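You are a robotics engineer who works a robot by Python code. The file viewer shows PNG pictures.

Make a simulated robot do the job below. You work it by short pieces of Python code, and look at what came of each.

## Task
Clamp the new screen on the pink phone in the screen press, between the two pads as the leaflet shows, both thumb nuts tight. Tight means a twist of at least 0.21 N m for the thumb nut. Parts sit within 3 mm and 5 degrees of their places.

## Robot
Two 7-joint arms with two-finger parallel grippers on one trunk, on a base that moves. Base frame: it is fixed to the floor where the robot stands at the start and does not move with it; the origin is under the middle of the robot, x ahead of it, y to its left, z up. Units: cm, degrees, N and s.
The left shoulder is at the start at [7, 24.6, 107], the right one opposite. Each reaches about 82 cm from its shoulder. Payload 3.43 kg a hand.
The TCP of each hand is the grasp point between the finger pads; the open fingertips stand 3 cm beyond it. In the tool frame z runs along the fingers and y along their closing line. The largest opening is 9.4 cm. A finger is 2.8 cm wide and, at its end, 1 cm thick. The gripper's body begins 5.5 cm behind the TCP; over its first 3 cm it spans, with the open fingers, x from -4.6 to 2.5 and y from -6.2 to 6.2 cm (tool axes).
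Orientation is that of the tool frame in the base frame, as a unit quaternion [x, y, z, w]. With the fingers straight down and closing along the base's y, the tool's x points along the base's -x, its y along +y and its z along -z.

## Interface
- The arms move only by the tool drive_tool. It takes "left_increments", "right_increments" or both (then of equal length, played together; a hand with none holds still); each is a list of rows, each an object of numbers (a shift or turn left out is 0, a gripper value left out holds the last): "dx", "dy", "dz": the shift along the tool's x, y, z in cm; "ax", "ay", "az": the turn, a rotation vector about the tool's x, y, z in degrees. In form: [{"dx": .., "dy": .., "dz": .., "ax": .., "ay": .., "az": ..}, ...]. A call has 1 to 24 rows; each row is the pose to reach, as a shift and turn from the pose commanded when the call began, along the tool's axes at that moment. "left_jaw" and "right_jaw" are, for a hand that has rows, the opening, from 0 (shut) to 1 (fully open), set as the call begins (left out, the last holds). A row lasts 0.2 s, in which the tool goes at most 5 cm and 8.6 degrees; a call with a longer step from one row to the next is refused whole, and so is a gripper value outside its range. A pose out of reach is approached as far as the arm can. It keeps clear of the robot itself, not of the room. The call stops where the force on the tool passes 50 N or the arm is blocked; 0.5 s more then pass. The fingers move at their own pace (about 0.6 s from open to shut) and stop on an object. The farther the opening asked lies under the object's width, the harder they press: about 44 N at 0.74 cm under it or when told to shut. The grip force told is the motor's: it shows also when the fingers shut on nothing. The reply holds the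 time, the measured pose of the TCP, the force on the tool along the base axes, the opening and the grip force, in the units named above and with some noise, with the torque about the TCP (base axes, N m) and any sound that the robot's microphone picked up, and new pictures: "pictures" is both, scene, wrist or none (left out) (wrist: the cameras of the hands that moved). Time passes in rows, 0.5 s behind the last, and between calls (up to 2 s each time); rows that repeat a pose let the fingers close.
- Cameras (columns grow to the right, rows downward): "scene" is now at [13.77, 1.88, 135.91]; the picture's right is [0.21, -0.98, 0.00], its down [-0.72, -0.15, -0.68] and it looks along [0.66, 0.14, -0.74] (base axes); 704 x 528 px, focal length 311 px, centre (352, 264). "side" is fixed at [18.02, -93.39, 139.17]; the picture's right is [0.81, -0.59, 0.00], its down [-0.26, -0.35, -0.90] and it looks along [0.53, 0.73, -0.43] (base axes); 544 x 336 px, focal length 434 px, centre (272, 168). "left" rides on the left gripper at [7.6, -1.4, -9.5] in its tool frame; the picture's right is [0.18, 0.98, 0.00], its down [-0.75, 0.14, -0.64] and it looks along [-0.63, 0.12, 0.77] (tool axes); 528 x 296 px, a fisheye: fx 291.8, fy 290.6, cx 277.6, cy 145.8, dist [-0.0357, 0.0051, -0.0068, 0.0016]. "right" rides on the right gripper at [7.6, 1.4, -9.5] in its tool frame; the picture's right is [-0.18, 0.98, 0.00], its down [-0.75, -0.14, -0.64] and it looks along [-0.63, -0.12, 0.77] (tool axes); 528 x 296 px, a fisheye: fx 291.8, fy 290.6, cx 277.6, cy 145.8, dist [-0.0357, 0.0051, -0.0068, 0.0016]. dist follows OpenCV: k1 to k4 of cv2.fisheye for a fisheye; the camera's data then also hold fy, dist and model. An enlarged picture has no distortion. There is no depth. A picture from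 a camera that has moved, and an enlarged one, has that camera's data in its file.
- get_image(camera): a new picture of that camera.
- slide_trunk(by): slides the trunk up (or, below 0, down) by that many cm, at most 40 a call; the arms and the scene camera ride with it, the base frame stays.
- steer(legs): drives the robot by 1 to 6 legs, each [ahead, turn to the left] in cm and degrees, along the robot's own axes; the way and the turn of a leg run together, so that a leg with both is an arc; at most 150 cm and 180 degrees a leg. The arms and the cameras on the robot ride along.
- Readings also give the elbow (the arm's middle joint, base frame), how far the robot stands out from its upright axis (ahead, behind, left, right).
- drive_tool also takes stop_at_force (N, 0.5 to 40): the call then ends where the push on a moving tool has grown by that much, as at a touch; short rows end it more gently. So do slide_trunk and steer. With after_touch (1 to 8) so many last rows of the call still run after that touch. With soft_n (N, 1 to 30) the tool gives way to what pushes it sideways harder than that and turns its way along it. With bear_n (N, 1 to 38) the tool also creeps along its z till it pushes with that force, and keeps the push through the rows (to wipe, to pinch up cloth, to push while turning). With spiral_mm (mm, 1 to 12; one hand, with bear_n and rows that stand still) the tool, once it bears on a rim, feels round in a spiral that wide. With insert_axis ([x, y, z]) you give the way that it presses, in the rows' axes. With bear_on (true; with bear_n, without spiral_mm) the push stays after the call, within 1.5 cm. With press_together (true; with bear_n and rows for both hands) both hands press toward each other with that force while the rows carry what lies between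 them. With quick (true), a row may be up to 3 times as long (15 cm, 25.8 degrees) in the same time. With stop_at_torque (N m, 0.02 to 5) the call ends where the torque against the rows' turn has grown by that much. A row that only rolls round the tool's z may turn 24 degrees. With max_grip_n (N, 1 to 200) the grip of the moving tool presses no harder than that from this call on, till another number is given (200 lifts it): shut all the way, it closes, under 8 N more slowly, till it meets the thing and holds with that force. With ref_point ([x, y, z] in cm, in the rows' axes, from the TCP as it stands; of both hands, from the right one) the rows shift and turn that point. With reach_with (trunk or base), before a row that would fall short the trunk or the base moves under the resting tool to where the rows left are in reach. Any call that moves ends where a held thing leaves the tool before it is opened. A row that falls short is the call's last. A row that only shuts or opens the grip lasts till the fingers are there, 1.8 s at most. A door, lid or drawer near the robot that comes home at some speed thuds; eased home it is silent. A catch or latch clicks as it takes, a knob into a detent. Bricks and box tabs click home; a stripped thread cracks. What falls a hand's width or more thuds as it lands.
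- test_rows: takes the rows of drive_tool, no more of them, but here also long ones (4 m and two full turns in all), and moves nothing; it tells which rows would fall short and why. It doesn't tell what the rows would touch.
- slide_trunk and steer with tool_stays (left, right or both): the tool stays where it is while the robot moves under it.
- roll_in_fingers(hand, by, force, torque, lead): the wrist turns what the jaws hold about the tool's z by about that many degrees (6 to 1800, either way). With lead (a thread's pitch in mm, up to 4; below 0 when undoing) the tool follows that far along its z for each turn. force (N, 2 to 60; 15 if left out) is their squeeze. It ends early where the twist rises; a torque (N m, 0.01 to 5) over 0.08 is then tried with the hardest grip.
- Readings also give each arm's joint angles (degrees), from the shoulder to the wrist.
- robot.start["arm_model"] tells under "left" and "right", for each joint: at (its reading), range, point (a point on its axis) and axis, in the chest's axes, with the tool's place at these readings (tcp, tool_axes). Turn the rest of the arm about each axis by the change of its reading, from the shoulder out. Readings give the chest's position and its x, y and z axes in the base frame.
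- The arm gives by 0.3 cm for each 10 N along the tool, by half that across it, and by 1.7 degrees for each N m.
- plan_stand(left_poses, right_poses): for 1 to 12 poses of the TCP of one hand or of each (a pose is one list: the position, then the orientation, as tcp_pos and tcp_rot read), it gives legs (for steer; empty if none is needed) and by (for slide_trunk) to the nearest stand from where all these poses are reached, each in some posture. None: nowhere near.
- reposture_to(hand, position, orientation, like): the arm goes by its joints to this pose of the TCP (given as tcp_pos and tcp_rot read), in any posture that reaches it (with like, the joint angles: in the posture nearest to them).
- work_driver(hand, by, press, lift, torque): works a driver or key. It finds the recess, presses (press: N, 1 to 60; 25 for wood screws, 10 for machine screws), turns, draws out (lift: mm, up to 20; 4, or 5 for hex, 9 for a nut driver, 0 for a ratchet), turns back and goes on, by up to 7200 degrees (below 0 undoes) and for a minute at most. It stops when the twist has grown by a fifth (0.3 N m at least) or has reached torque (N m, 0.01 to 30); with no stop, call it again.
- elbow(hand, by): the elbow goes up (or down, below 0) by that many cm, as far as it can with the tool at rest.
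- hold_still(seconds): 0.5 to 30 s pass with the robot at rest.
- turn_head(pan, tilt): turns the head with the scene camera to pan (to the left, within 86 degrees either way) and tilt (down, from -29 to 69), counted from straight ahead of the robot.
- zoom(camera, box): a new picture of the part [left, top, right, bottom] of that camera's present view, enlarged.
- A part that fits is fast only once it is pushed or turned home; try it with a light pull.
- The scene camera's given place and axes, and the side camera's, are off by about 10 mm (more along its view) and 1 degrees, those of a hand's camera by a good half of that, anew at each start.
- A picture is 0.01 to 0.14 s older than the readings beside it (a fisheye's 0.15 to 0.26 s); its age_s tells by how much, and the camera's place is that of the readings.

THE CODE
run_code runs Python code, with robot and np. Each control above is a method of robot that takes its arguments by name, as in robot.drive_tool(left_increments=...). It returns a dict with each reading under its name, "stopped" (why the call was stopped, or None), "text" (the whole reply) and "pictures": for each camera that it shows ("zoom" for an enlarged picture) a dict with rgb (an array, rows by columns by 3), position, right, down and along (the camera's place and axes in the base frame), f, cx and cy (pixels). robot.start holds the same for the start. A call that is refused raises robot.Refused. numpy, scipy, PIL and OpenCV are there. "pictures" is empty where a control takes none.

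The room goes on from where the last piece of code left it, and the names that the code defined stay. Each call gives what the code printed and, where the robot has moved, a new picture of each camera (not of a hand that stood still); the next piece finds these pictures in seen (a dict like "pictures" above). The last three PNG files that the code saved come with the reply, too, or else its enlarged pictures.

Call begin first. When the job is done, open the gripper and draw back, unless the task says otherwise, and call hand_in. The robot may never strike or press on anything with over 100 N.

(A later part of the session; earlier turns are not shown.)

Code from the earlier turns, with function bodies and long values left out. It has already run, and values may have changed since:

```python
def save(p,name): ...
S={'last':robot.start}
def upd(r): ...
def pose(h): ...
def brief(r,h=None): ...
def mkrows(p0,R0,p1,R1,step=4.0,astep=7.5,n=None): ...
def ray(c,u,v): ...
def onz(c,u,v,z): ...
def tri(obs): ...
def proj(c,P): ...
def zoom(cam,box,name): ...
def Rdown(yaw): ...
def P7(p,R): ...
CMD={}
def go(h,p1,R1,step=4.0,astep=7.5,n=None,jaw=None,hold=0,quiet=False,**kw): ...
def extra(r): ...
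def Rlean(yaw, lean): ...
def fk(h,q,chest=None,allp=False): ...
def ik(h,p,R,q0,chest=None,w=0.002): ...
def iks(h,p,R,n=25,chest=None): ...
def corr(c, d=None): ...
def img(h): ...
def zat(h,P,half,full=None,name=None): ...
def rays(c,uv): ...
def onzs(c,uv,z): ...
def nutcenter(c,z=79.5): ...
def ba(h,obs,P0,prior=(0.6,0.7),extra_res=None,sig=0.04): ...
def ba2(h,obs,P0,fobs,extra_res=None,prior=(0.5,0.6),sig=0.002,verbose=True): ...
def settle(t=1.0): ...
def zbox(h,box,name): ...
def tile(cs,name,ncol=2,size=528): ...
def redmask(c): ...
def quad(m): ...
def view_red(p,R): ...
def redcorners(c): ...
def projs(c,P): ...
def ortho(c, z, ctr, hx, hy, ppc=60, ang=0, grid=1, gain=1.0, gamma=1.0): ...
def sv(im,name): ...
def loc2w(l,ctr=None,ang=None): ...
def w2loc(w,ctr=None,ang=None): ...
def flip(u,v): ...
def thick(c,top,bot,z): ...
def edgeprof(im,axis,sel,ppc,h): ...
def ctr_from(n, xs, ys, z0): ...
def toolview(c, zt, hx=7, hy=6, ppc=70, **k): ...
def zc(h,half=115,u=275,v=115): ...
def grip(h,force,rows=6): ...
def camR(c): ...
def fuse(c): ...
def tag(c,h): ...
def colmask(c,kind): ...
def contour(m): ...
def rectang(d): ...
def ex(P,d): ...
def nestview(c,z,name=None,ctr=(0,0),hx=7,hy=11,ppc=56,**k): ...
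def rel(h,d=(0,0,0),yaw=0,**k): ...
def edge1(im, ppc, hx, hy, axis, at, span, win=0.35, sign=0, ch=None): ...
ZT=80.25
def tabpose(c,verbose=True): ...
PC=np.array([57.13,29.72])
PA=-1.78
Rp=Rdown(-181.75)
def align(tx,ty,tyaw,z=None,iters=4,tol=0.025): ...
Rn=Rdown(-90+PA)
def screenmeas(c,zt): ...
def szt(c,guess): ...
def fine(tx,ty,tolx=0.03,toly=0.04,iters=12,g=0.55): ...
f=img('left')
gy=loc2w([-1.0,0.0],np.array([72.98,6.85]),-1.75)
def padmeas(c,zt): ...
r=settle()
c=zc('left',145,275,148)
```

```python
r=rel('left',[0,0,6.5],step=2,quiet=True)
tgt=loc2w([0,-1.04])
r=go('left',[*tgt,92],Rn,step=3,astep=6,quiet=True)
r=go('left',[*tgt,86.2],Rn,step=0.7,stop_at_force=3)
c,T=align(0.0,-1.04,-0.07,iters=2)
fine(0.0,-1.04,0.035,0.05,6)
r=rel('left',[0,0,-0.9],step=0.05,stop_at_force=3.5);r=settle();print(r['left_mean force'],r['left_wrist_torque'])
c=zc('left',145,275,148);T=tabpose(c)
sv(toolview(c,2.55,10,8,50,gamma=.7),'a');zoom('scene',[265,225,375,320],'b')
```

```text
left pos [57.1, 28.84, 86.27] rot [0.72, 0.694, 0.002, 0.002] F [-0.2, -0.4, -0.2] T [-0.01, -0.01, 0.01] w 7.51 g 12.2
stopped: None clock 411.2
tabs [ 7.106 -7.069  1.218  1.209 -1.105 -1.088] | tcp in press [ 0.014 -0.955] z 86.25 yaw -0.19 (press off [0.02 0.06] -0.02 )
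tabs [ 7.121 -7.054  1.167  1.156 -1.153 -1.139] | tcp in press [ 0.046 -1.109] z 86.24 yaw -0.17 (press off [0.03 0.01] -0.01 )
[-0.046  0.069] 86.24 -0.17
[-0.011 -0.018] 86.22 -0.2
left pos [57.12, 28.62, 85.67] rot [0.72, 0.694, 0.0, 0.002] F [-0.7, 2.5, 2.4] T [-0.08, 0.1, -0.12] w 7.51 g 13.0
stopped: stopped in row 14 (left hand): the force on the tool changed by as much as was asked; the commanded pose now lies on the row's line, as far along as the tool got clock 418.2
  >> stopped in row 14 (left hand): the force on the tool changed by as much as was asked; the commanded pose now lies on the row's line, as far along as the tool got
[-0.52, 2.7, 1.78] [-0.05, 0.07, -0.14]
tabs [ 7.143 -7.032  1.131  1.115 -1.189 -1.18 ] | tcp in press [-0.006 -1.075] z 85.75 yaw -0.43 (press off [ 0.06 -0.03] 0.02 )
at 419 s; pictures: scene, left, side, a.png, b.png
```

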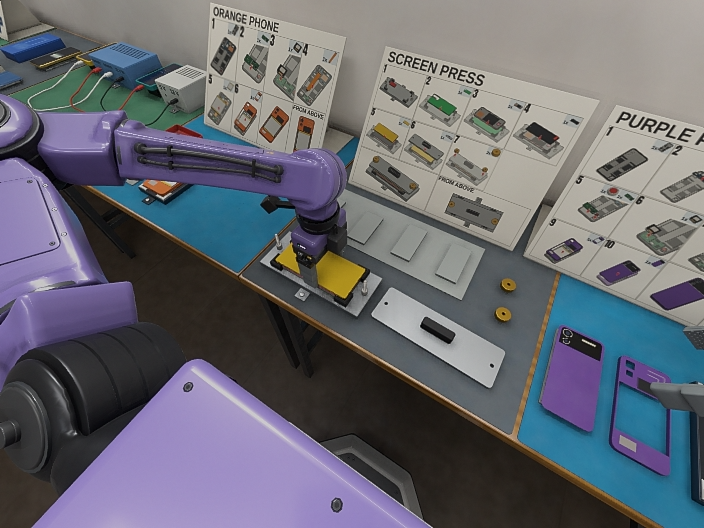

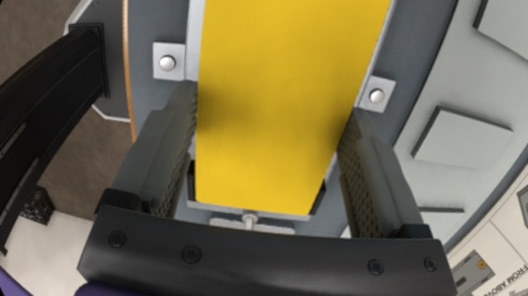

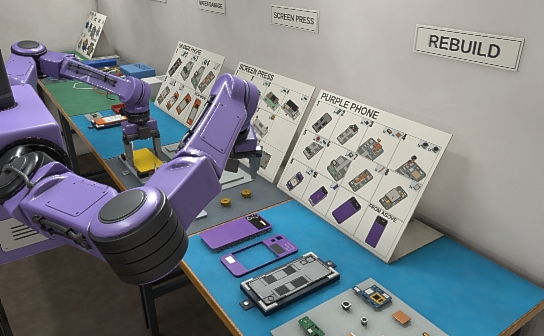

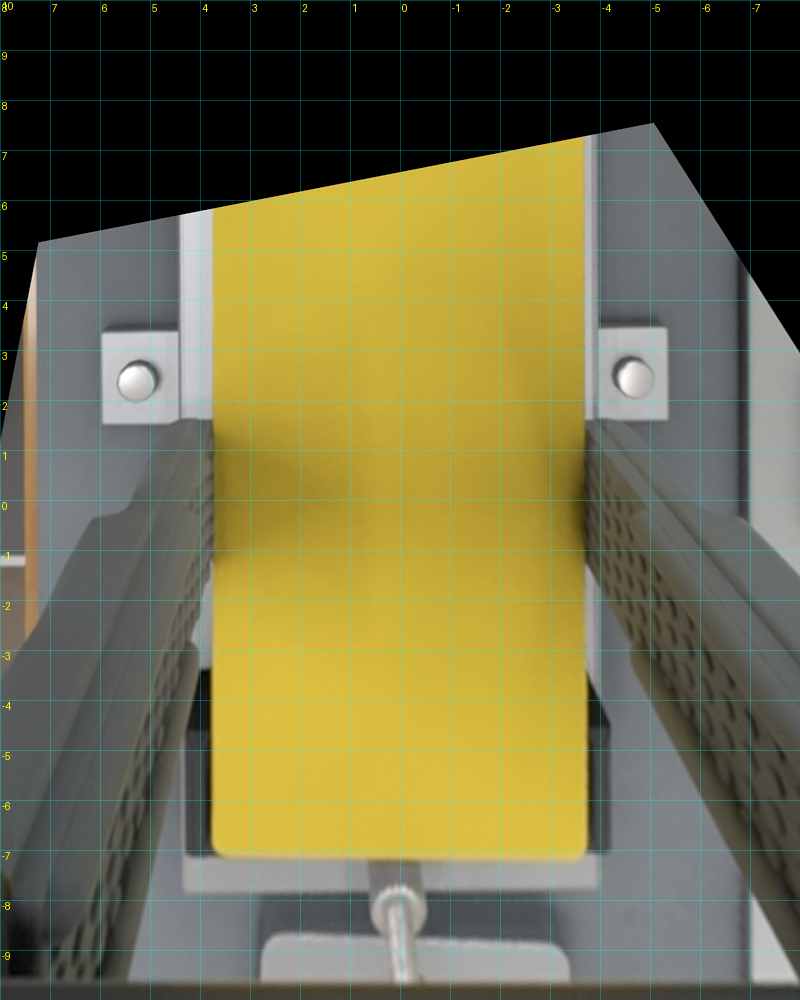

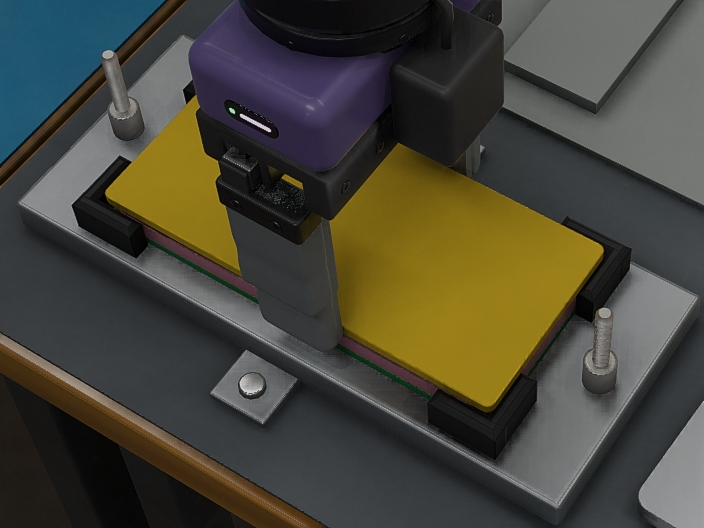

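```python
r=rel('left',[0,0.07,0.2],yaw=0.25,hold=1,quiet=True)
settle(.6);fine(0.0,-0.98,0.04,0.04,6)
r=rel('left',[0,0,-0.6],step=0.04,stop_at_force=3.5);r=settle();print(r['left_mean force'],r['left_wrist_torque'])
c=zc('left',145,275,148);T=tabpose(c)
sv(toolview(c,2.55,10,8,50,gamma=.7),'a');zoom('scene',[265,225,375,320],'b')
```

```text
[0.009 0.09 ] 85.94 0.1
[0.044 0.008] 85.89 0.11
[0.045 0.008] 85.89 0.11
[0.045 0.008] 85.89 0.12
[-0.061 -0.041] 85.95 0.1
[0.012 0.012] 85.92 0.1
left pos [57.18, 28.85, 85.64] rot [0.718, 0.696, 0.002, -0.003] F [1.0, 0.4, 1.1] T [-0.01, 0.03, 0.0] w 7.51 g 12.8
stopped: stopped in row 13 (left hand): the force on the tool changed by as much as was asked; the commanded pose now lies on the row's line, as far along as the tool got clock 429.5
  >> stopped in row 13 (left hand): the force on the tool changed by as much as was asked; the commanded pose now lies on the row's line, as far along as the tool got
[0.16, -0.14, 1.25] [0.14, 0.08, -0.02]
tabs [ 7.113 -7.062  1.262  1.269 -1.06  -1.027] | tcp in press [ 0.03  -0.979] z 85.67 yaw -0.02 (press off [0.03 0.11] -0.09 )
at 430 s; pictures: scene, side, a.png, b.png
```

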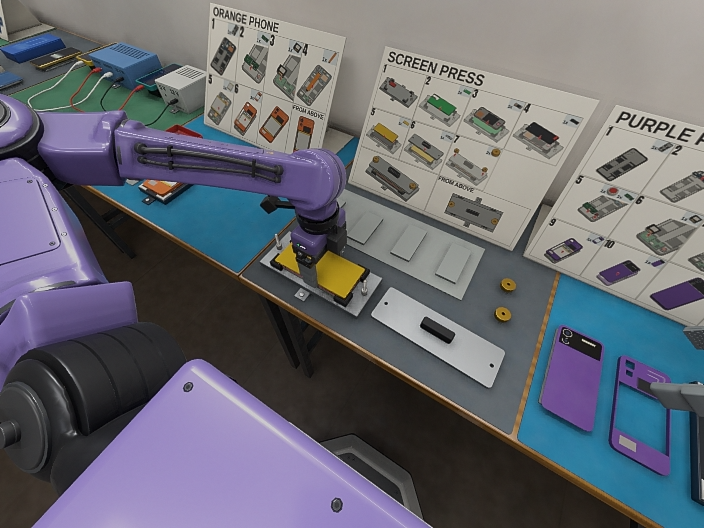

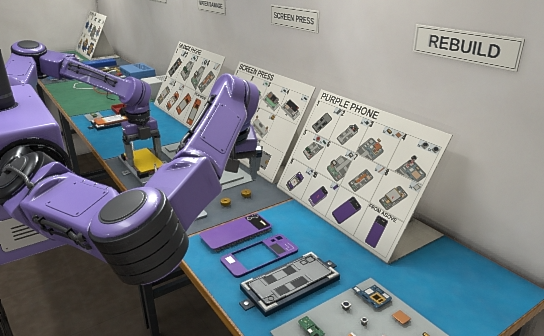

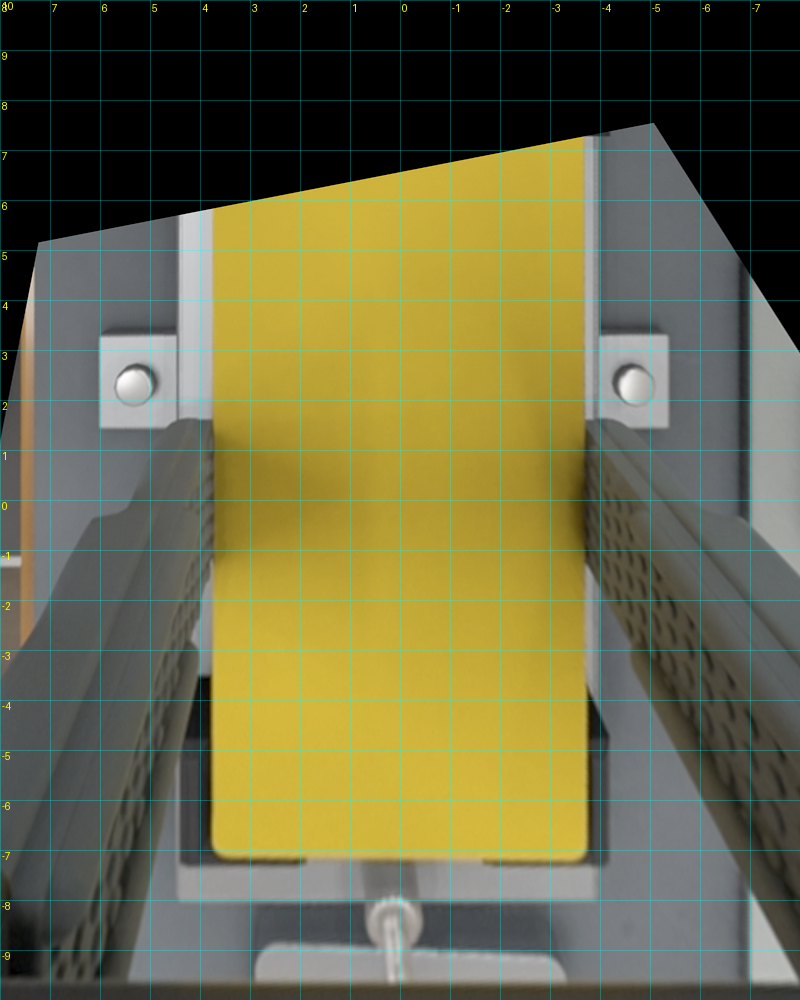

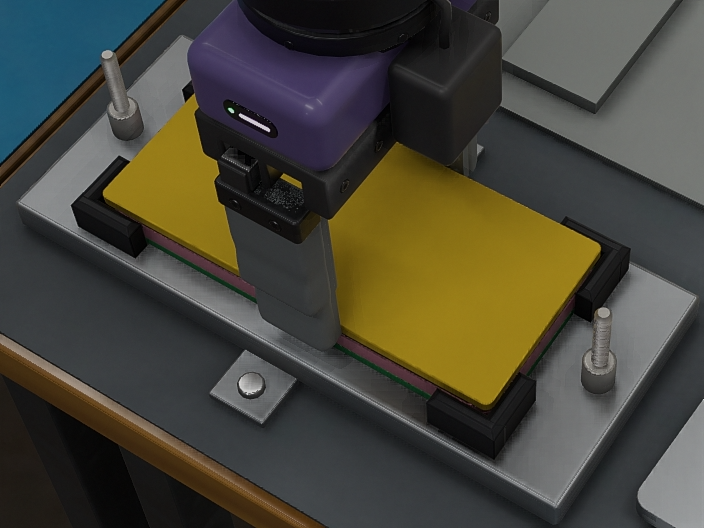

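```python
r=rel('left',jaw=0.88,hold=4)
r=rel('left',[0,0,5],step=0.8,quiet=True);settle()
c=zc('left',145,275,148);T=tabpose(c);a=ortho(c,83.05,loc2w(T['ctr']+[0,-5]),5,5,70,PA,gamma=.7)
r=rel('left',[0,11,0.5],step=3,quiet=True);settle()
c=zc('left',145,275,148);b=ortho(c,83.05,loc2w([0,5]),5,5,70,PA,gamma=.7);sv(np.hstack([b,a]),'a')
zoom('scene',[265,225,375,320],'b')
r=go('right',[58,4,88.5],Rlean(85,42),step=3,quiet=True);settle();zat('right',[57,24,82.7],36,name='c')
```

```text
left pos [57.18, 28.85, 85.67] rot [0.719, 0.695, 0.001, -0.001] F [-0.9, 0.4, 0.1] T [-0.03, -0.04, 0.01] w 8.22 g 0.1
stopped: None clock 431.6
tabs [ 7.132 -7.043  1.119  1.122 -1.188 -1.176] | tcp in press [-0.009 -1.023] z 90.57 yaw -0.01 (press off [ 0.04 -0.03] -0.03 )
at 440 s; pictures: scene, right, left, side, a.png, b.png, c.png
```

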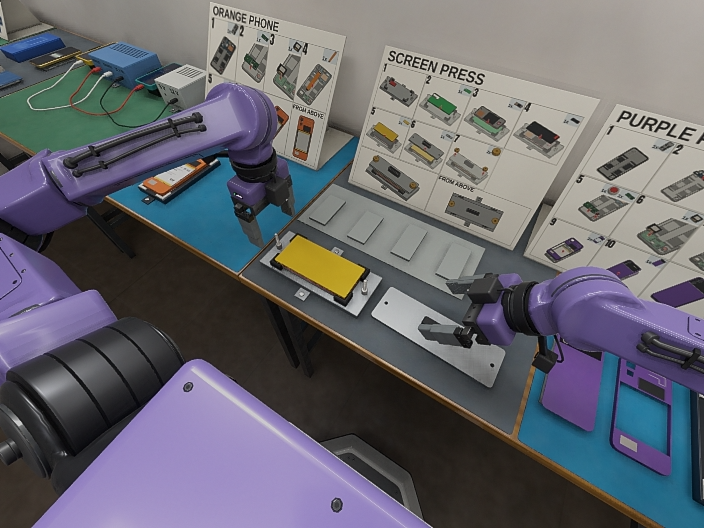

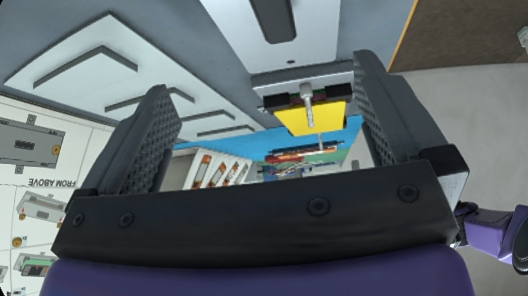

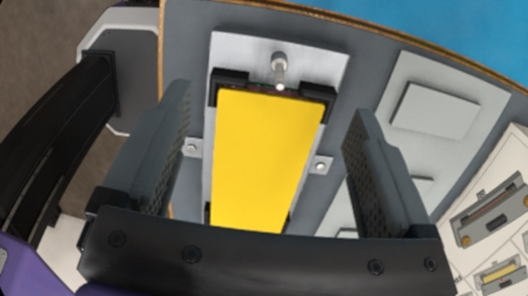

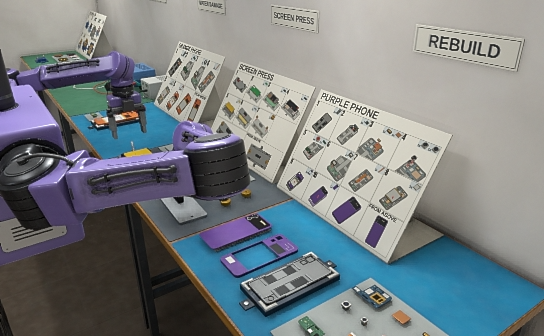

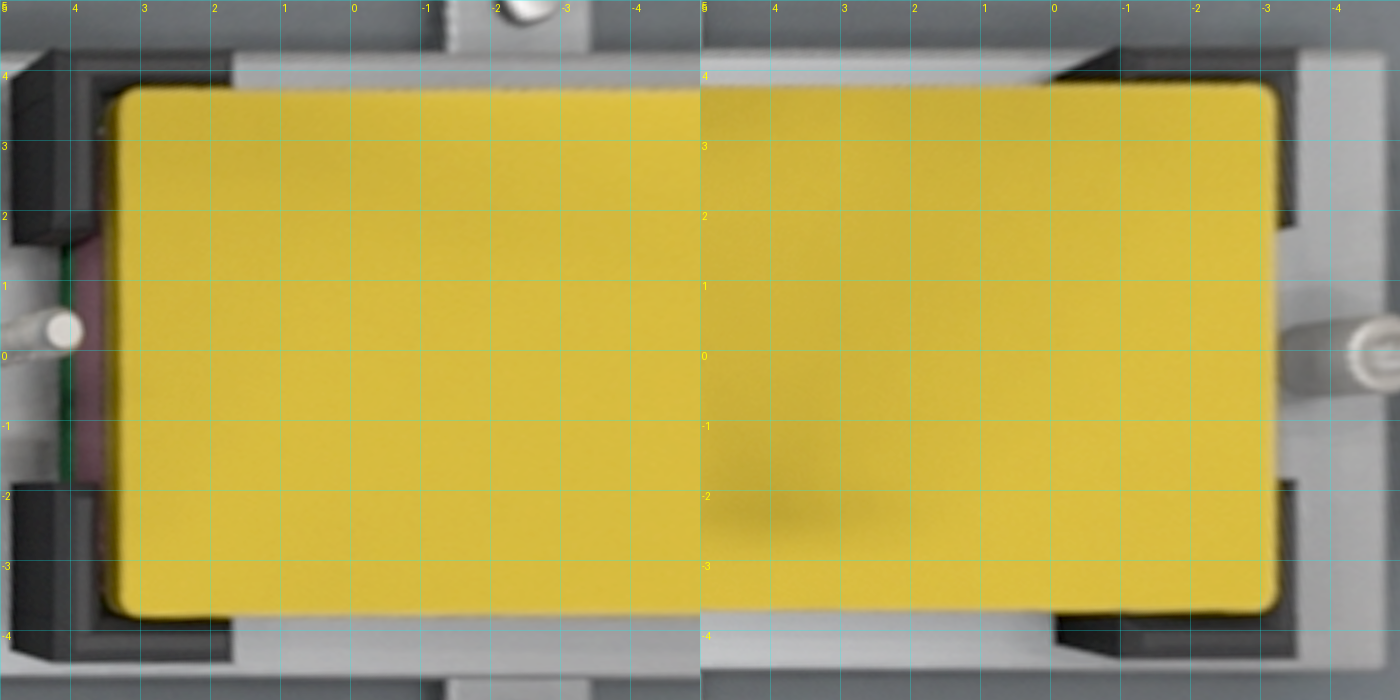

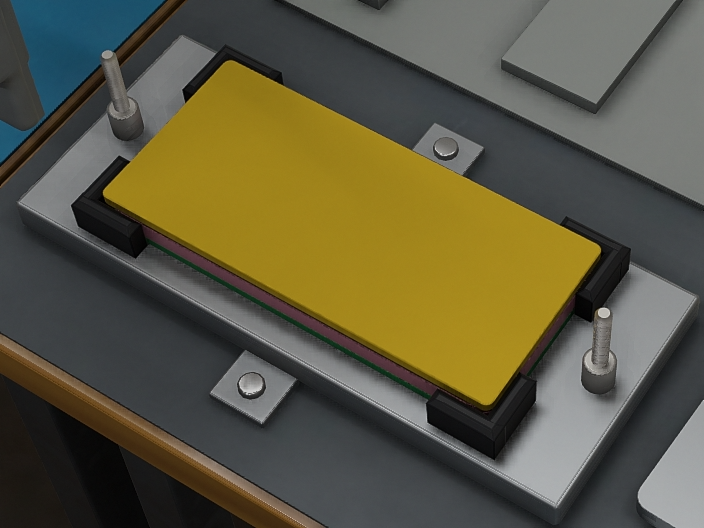

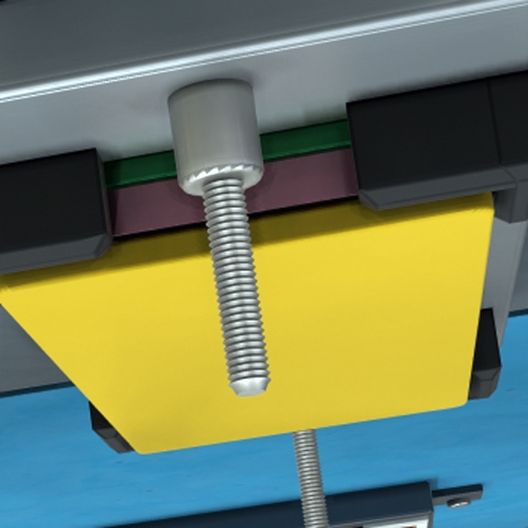

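```python
r=go('right',[58,-10,95],Rlean(85,35),step=3,quiet=True)
r=go('right',[58,-26,100],Rlean(70,25),step=3,quiet=True)
r=go('left',[56.5,30,94],Rn,quiet=True,jaw=0.5)
PV=[]
for y in(12,-1.5):
    r=go('left',[56.5,y,91],Rdown(-93),step=3,quiet=True);settle()
    c=zc('left',145,275,148);PV.append(c)
QC=np.array([56.6,4.6]);QA=-3.5
sv(ortho(PV[0],80.6,loc2w([0,5.5],QC,QA),5,8,70,QA,gamma=.7),'a');sv(ortho(PV[1],80.6,loc2w([0,-5.5],QC,QA),5,8,70,QA,gamma=.7),'b')
zoom('scene',[365,280,515,400],'c')
```

```text
at 451 s; pictures: scene, right, left, side, a.png, b.png, c.png
```

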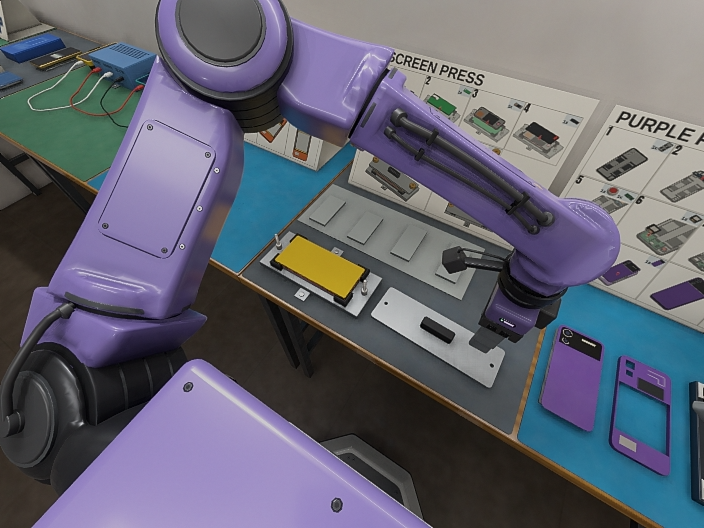

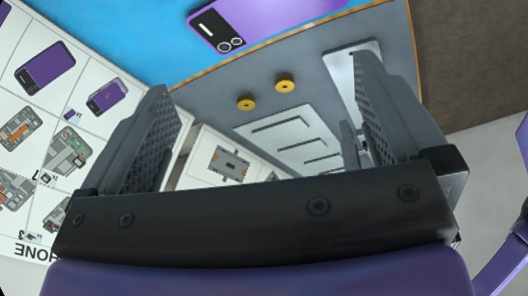

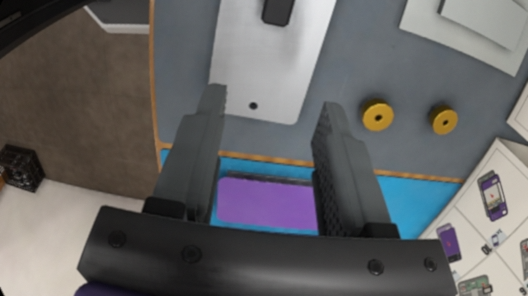

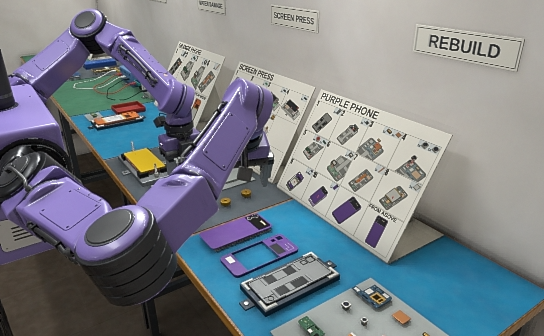

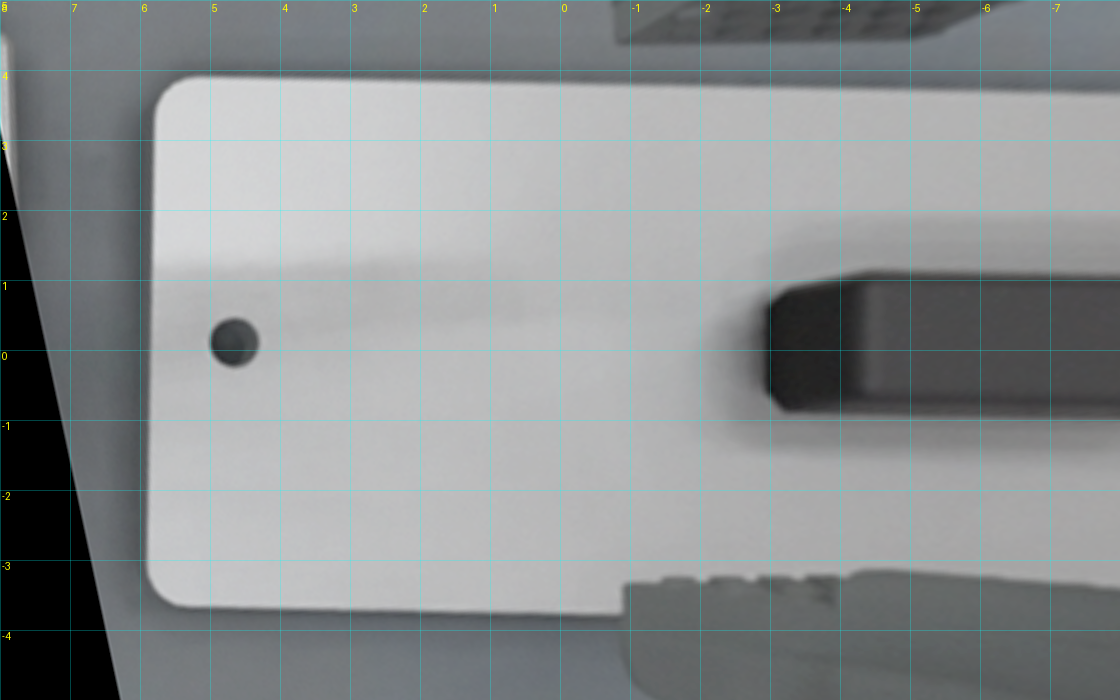

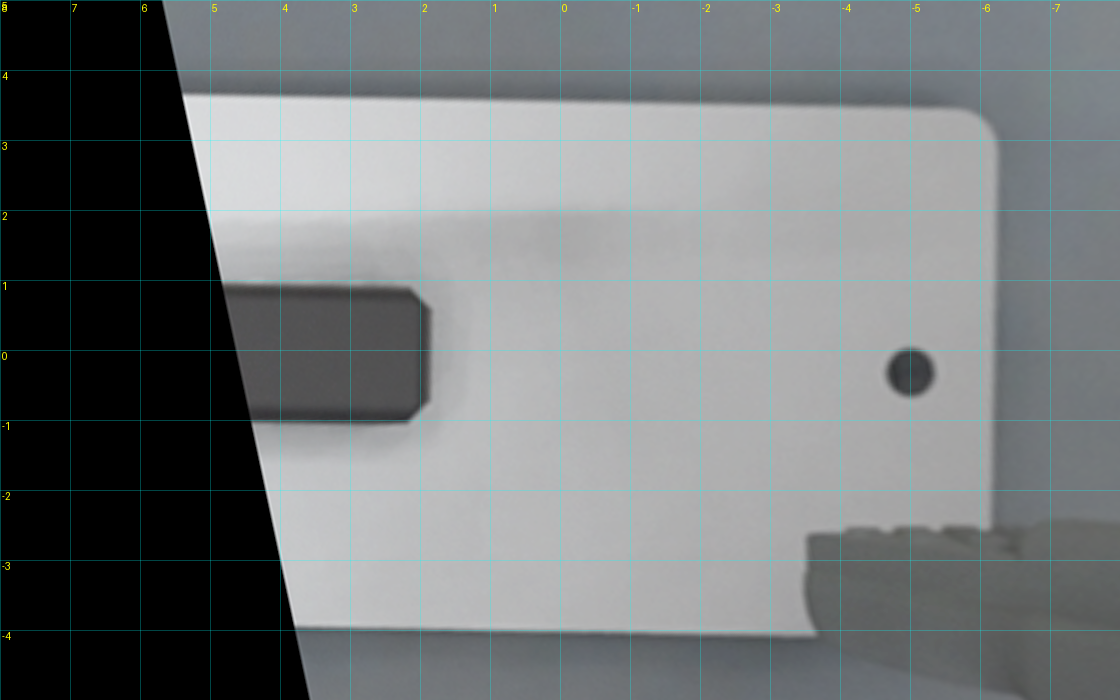

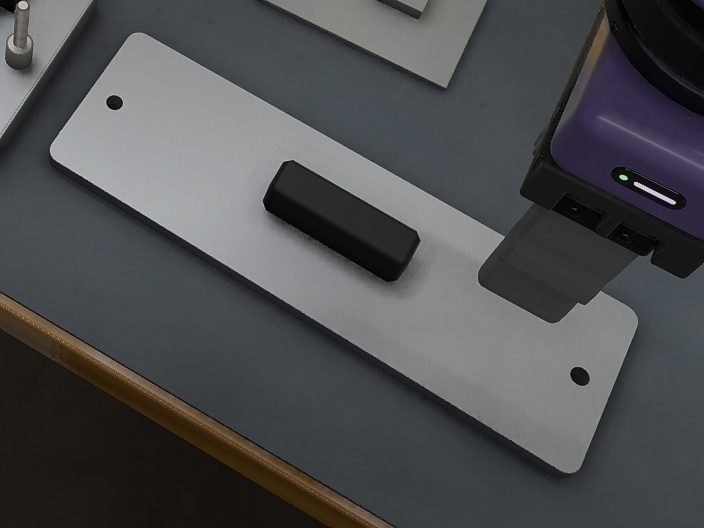

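```python
QC=loc2w([-0.1,-0.17],QC,QA);QA=-4.55;Rq=Rdown(-90+QA)
gq=loc2w([0,-1.1],QC,QA)
r=go('left',[*gq,87],Rq,step=2,quiet=True,jaw=0.42)
r=go('left',[*gq,83.85],Rq,step=0.4,stop_at_force=3);settle(.6)
c=zc('left',145,275,148);sv(toolview(c,c['p'][2]-80.6,11,6,50,gamma=.7),'b');print(c['p'],np.degrees((c['R']*Rq.inv()).as_rotvec()))
r=grip('left',45)
r=rel('left',[0,0,2],step=0.4);r=settle();brief(r,'left');print(r['left_mean force'])
c=zc('left',145,275,148);sv(toolview(c,3.25,11,6,50,gamma=.7),'a')
```

```text
left pos [56.62, 3.27, 83.99] rot [0.732, 0.681, 0.001, 0.002] F [-0.3, 0.1, -0.1] T [0.01, 0.0, -0.03] w 3.91 g 0.1
stopped: None clock 454.8
[56.64177654  3.30324455 83.97442844] [-0.10772317 -0.2287599   0.35387533]
left pos [56.62, 3.26, 83.98] rot [0.732, 0.681, 0.0, 0.002] F [0.0, -0.2, 1.2] T [0.01, 0.08, 0.02] w 1.76 g 43.9
stopped: None clock 457.2
left pos [56.61, 3.21, 85.87] rot [0.732, 0.681, 0.0, 0.003] F [-0.4, -0.2, -3.2] T [0.0, 0.0, -0.04] w 1.76 g 44.2
stopped: None clock 458.6
left pos [56.62, 3.2, 85.86] rot [0.732, 0.681, 0.0, 0.003] F [0.7, 0.1, -3.4] T [-0.05, 0.02, -0.01] w 1.76 g 44.2
stopped: None clock 459.6
[-0.02, -0.19, -3.8]
at 460 s; pictures: scene, left, side, b.png, a.png
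```

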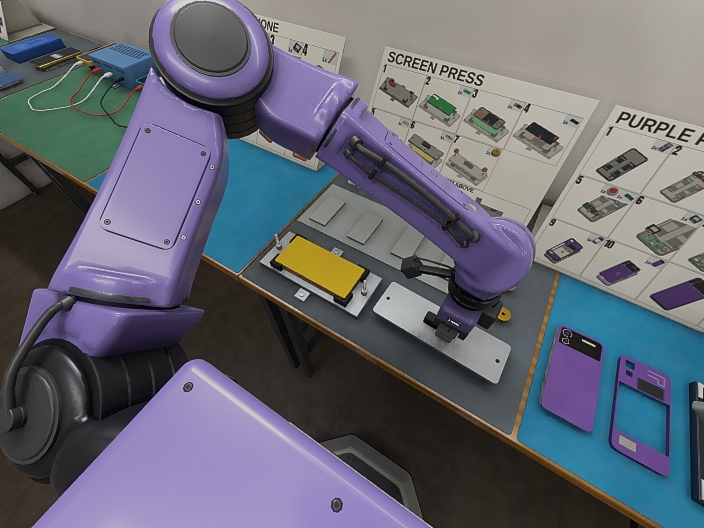

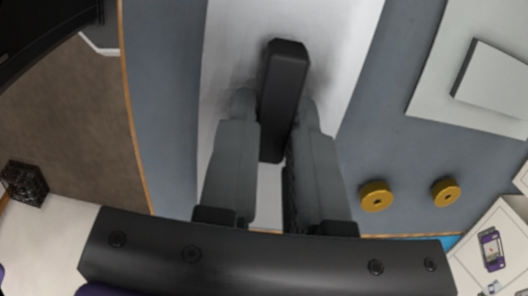

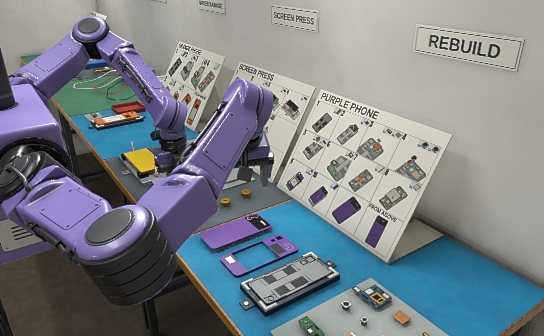

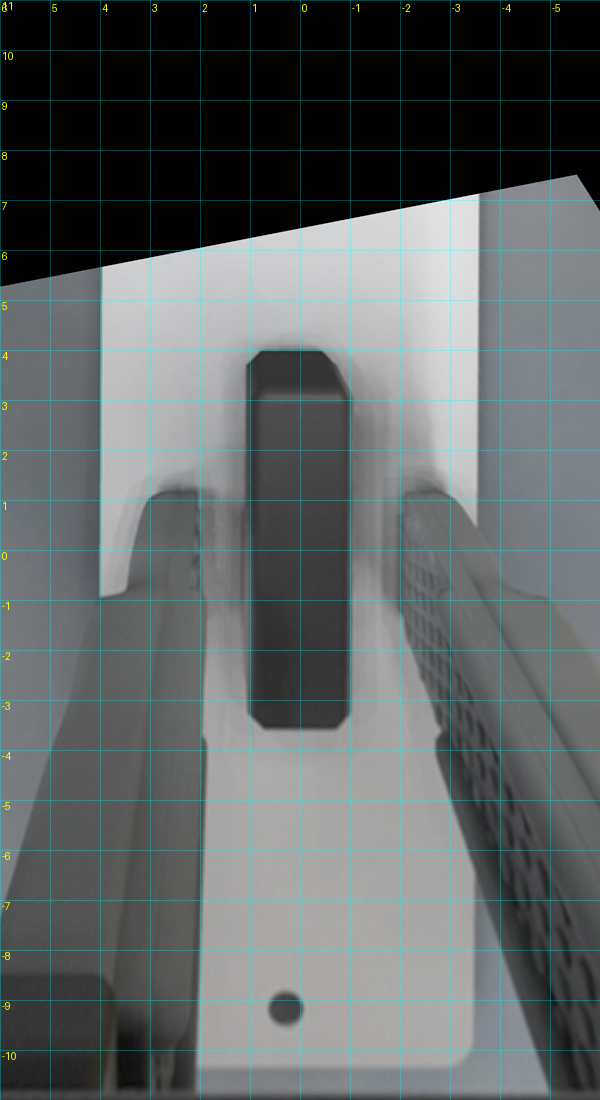

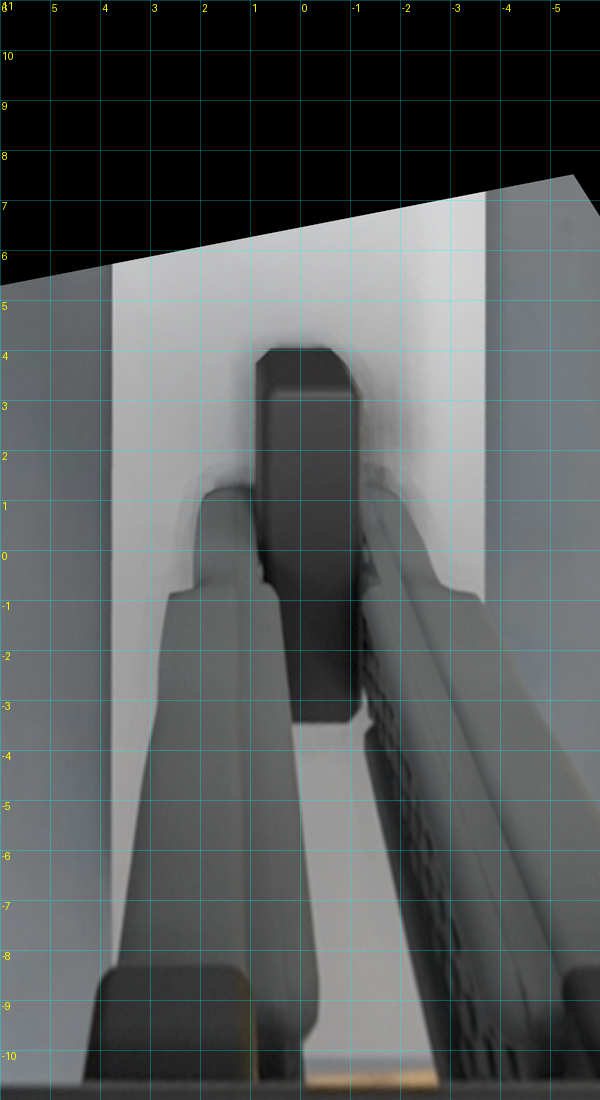

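```python
r=rel('left',[0,0,7],step=1.5,quiet=True)
tgt=loc2w([0,-1.19])
r=go('left',[*tgt,92.8],Rn,step=2.5,astep=6,quiet=True)
r=go('left',[*tgt,90.3],Rn,step=0.4,stop_at_force=3)
r=go('right',[58,5,98],Rlean(85,20),step=3,quiet=True);settle()
c=zc('left',145,275,148);T=tabpose(c);sv(ortho(c,ZT,PC,8,6,60,PA),'a')
zoom('scene',[255,195,385,320],'b');zat('right',[57,19.5,85.8],26,name='c')
```

```text
left pos [57.09, 28.4, 90.27] rot [0.717, 0.697, -0.002, 0.002] F [-0.2, -0.1, -3.1] T [-0.07, -0.02, -0.01] w 1.76 g 43.9
stopped: None clock 465.9
tabs [ 7.095 -7.08   1.168  1.169 -1.132 -1.128] | tcp in press [ 0.012 -1.3  ] z 90.16 yaw 0.11 (press off [0.01 0.02] -0.01 )
at 470 s; pictures: scene, right, left, side, a.png, b.png, c.png
```

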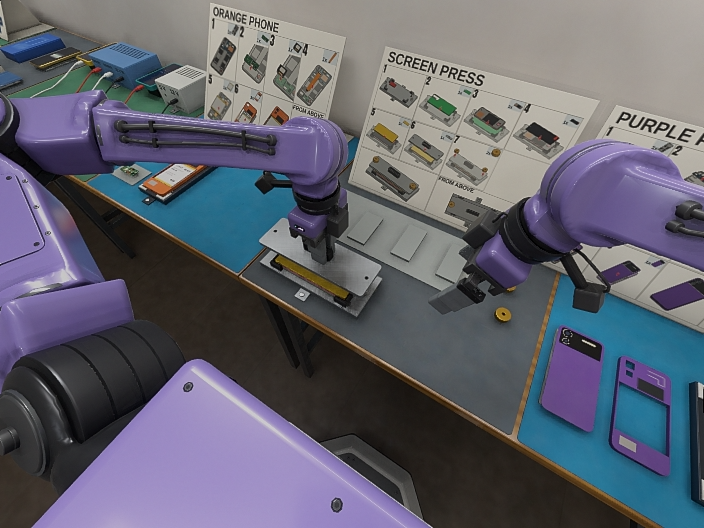

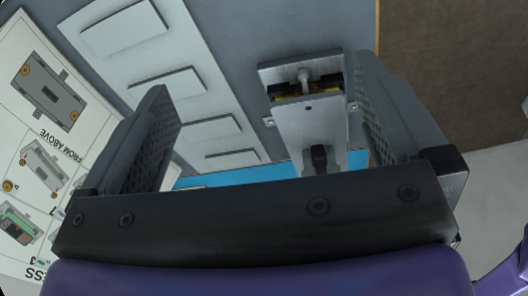

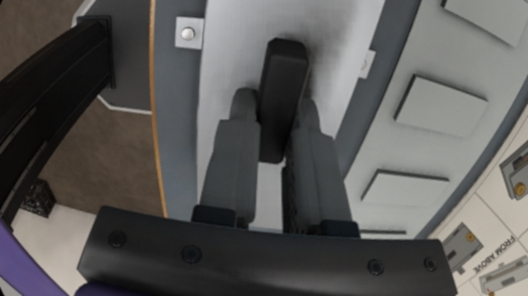

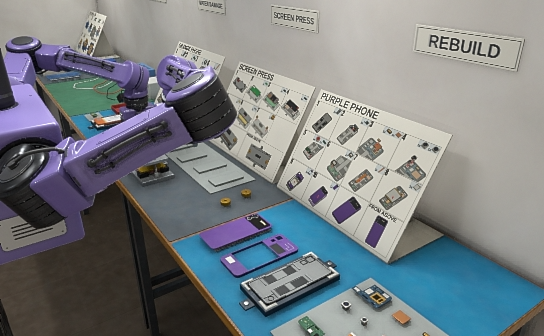

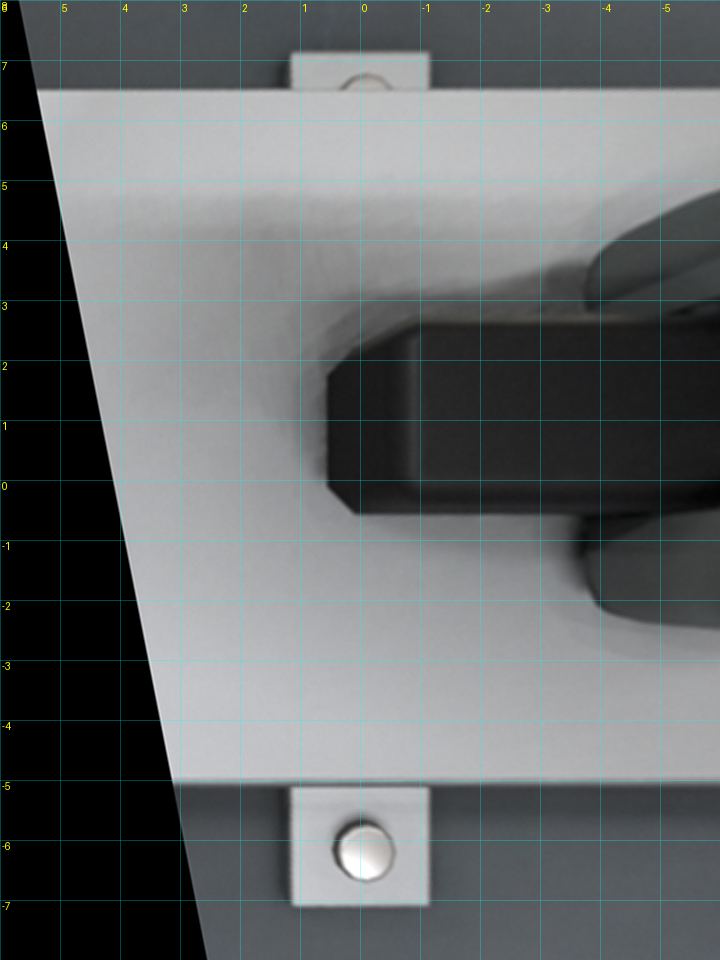

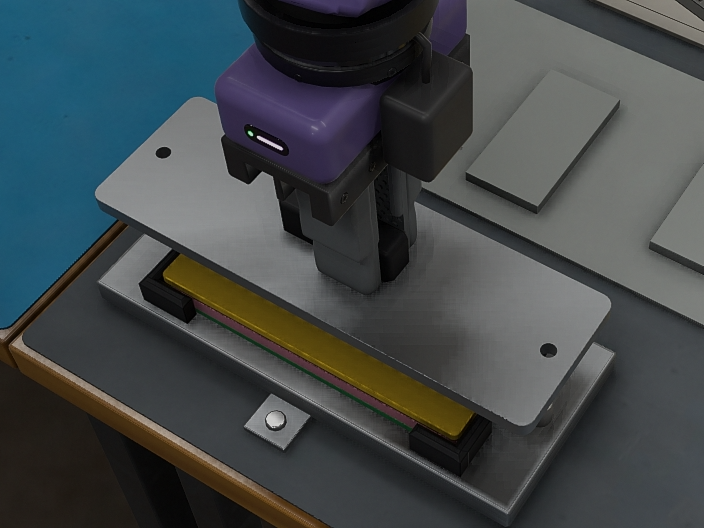

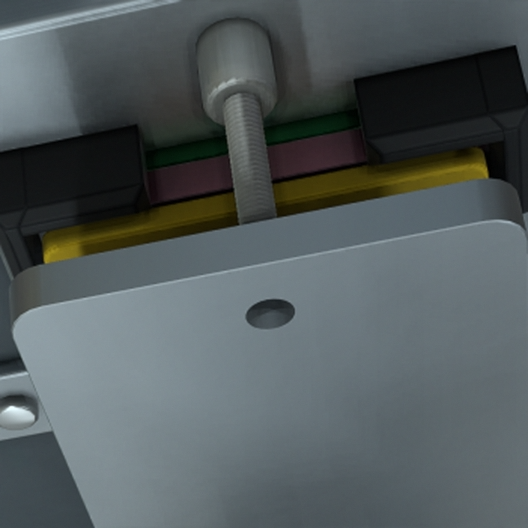

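```python
r=rel('left',[0.01,0.09,-0.25],yaw=-0.08,hold=1,quiet=True);settle(.6)
fine(0.03,-1.19,0.035,0.04,6)
r=rel('left',[0,0,-1.3],step=0.06,stop_at_force=4);r=settle();print(r['left_mean force'],r['left_wrist_torque'])
c=zc('left',145,275,148);T=tabpose(c)
zoom('scene',[255,195,385,320],'b');zat('right',[57,19.5,85.5],26,name='c')
```

```text
[-0.038  0.033] 89.89 0.1
[-0.039  0.038] 89.9 0.1
[ 0.001 -0.008] 89.91 0.09
left pos [56.96, 28.51, 88.71] rot [0.717, 0.697, -0.002, 0.002] F [0.6, 0.0, -4.7] T [-0.03, 0.01, 0.0] w 1.76 g 43.9
stopped: None clock 478.1
[0.01, 0.26, -4.04] [-0.04, 0.0, 0.01]
tabs [ 7.02  -7.155  1.108  1.09  -1.205 -1.209] | tcp in press [-0.038 -1.111] z 88.66 yaw 0.08 (press off [-0.07 -0.05] 0.05 )
at 479 s; pictures: scene, left, side, b.png, c.png
```

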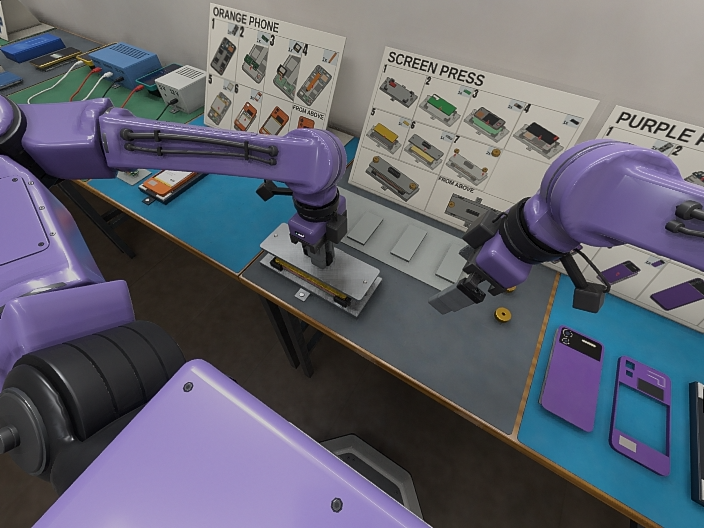

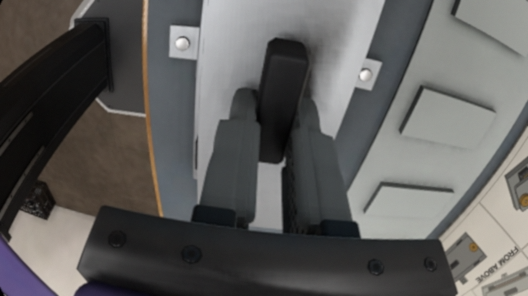

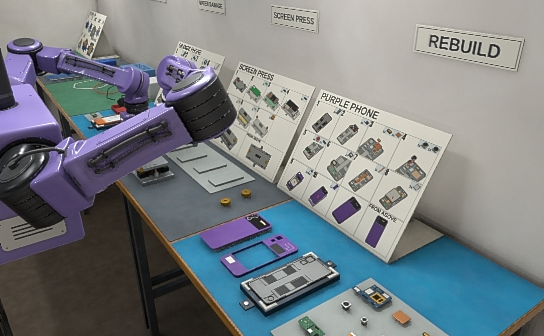

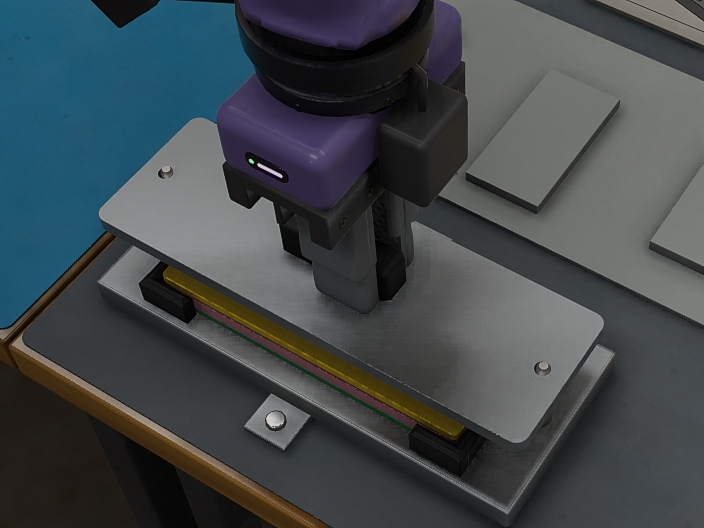

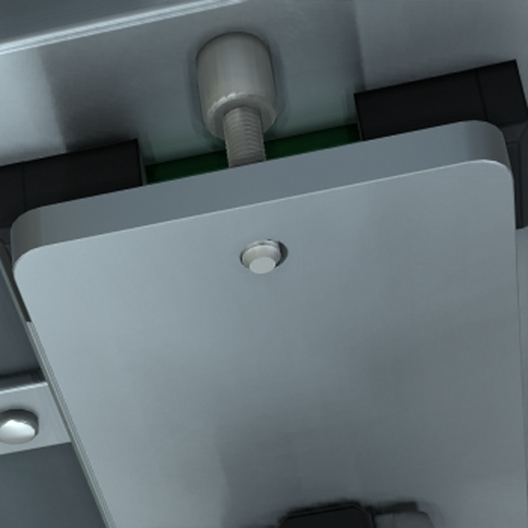

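```python
r=rel('left',[0.04,-0.04,-2.2],step=0.095,stop_at_force=6);r=settle();print(r['left_mean force'],r['left_wrist_torque'])
c=zc('left',145,275,148);T=tabpose(c)
zoom('scene',[255,205,385,325],'b');zat('right',[57,19.5,84],26,name='c')
```

```text
left pos [57.12, 28.66, 87.15] rot [0.717, 0.697, -0.002, 0.002] F [-0.4, -0.6, -1.9] T [-0.03, 0.03, -0.02] w 1.76 g 43.7
stopped: stopped in row 22 (left hand): the force on the tool changed by as much as was asked; the commanded pose now lies on the row's line, as far along as the tool got clock 483.9
  >> stopped in row 22 (left hand): the force on the tool changed by as much as was asked; the commanded pose now lies on the row's line, as far along as the tool got
[-0.19, -0.04, -2.01] [-0.01, 0.0, 0.04]
tabs [ 7.069 -7.106  1.15   1.143 -1.17  -1.157] | tcp in press [ 0.019 -1.092] z 87.15 yaw 0.1 (press off [-0.02 -0.01] -0.01 )
at 485 s; pictures: scene, left, side, b.png, c.png
```

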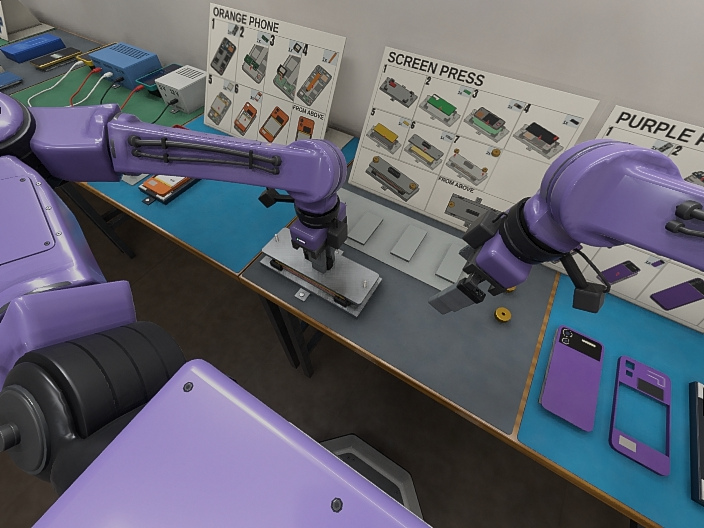

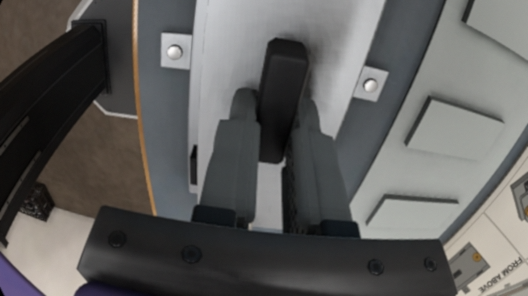

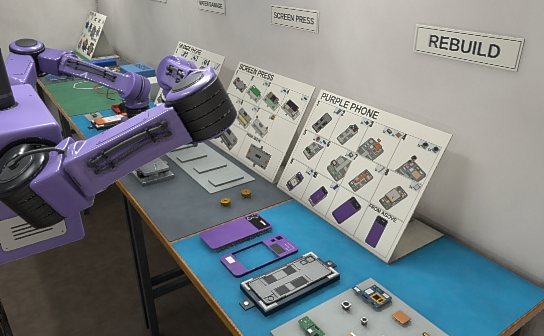

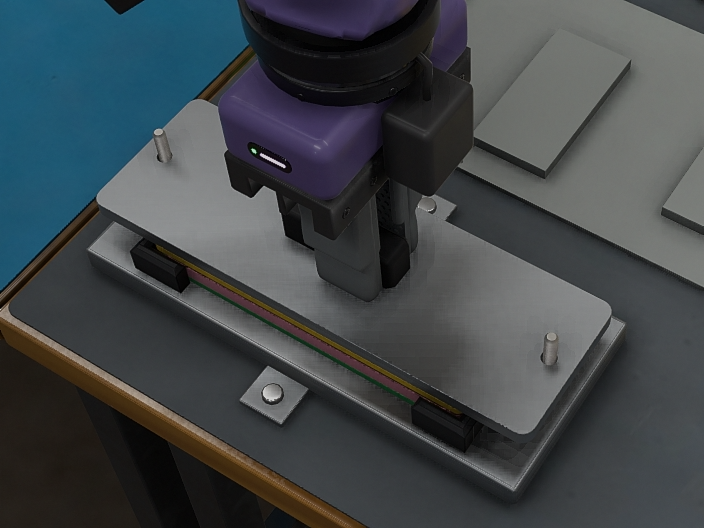

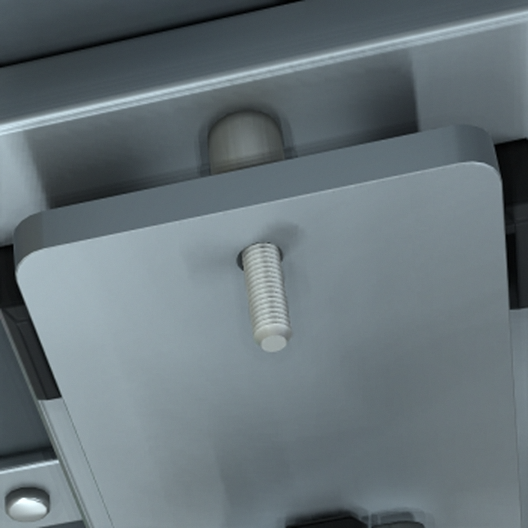

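```python
r=rel('left',jaw=0.5,hold=4)
r=rel('left',[0,0,3.5],step=1,quiet=True)
r=go('right',[57.5,7,89.5],Rlean(85,42),step=3,quiet=True);settle()
cs=zat('right',[56.9,19.3,84.8],20,name='c')
r=go('right',[58,-10,95],Rlean(85,35),step=3,quiet=True)
r=go('right',[58,-28,100],Rlean(70,25),step=3,quiet=True)
SL=np.r_[loc2w([0,10.4]),85.6];SR=np.r_[loc2w([0,-10.47]),85.6]
r=go('left',[*SL[:2],90.5],Rn,step=2,quiet=True);settle();cL=zat('left',SL,30,name='a')
r=go('left',[*SR[:2],90.5],Rn,step=3,quiet=True);settle();cR=zat('left',SR,30,name='b')
```

```text
left pos [57.14, 28.68, 87.13] rot [0.717, 0.697, -0.002, 0.002] F [-0.1, -0.3, 0.9] T [0.02, -0.03, 0.02] w 4.65 g 0.1
stopped: None clock 486.3
at 499 s; pictures: scene, right, left, side, c.png, a.png, b.png
```

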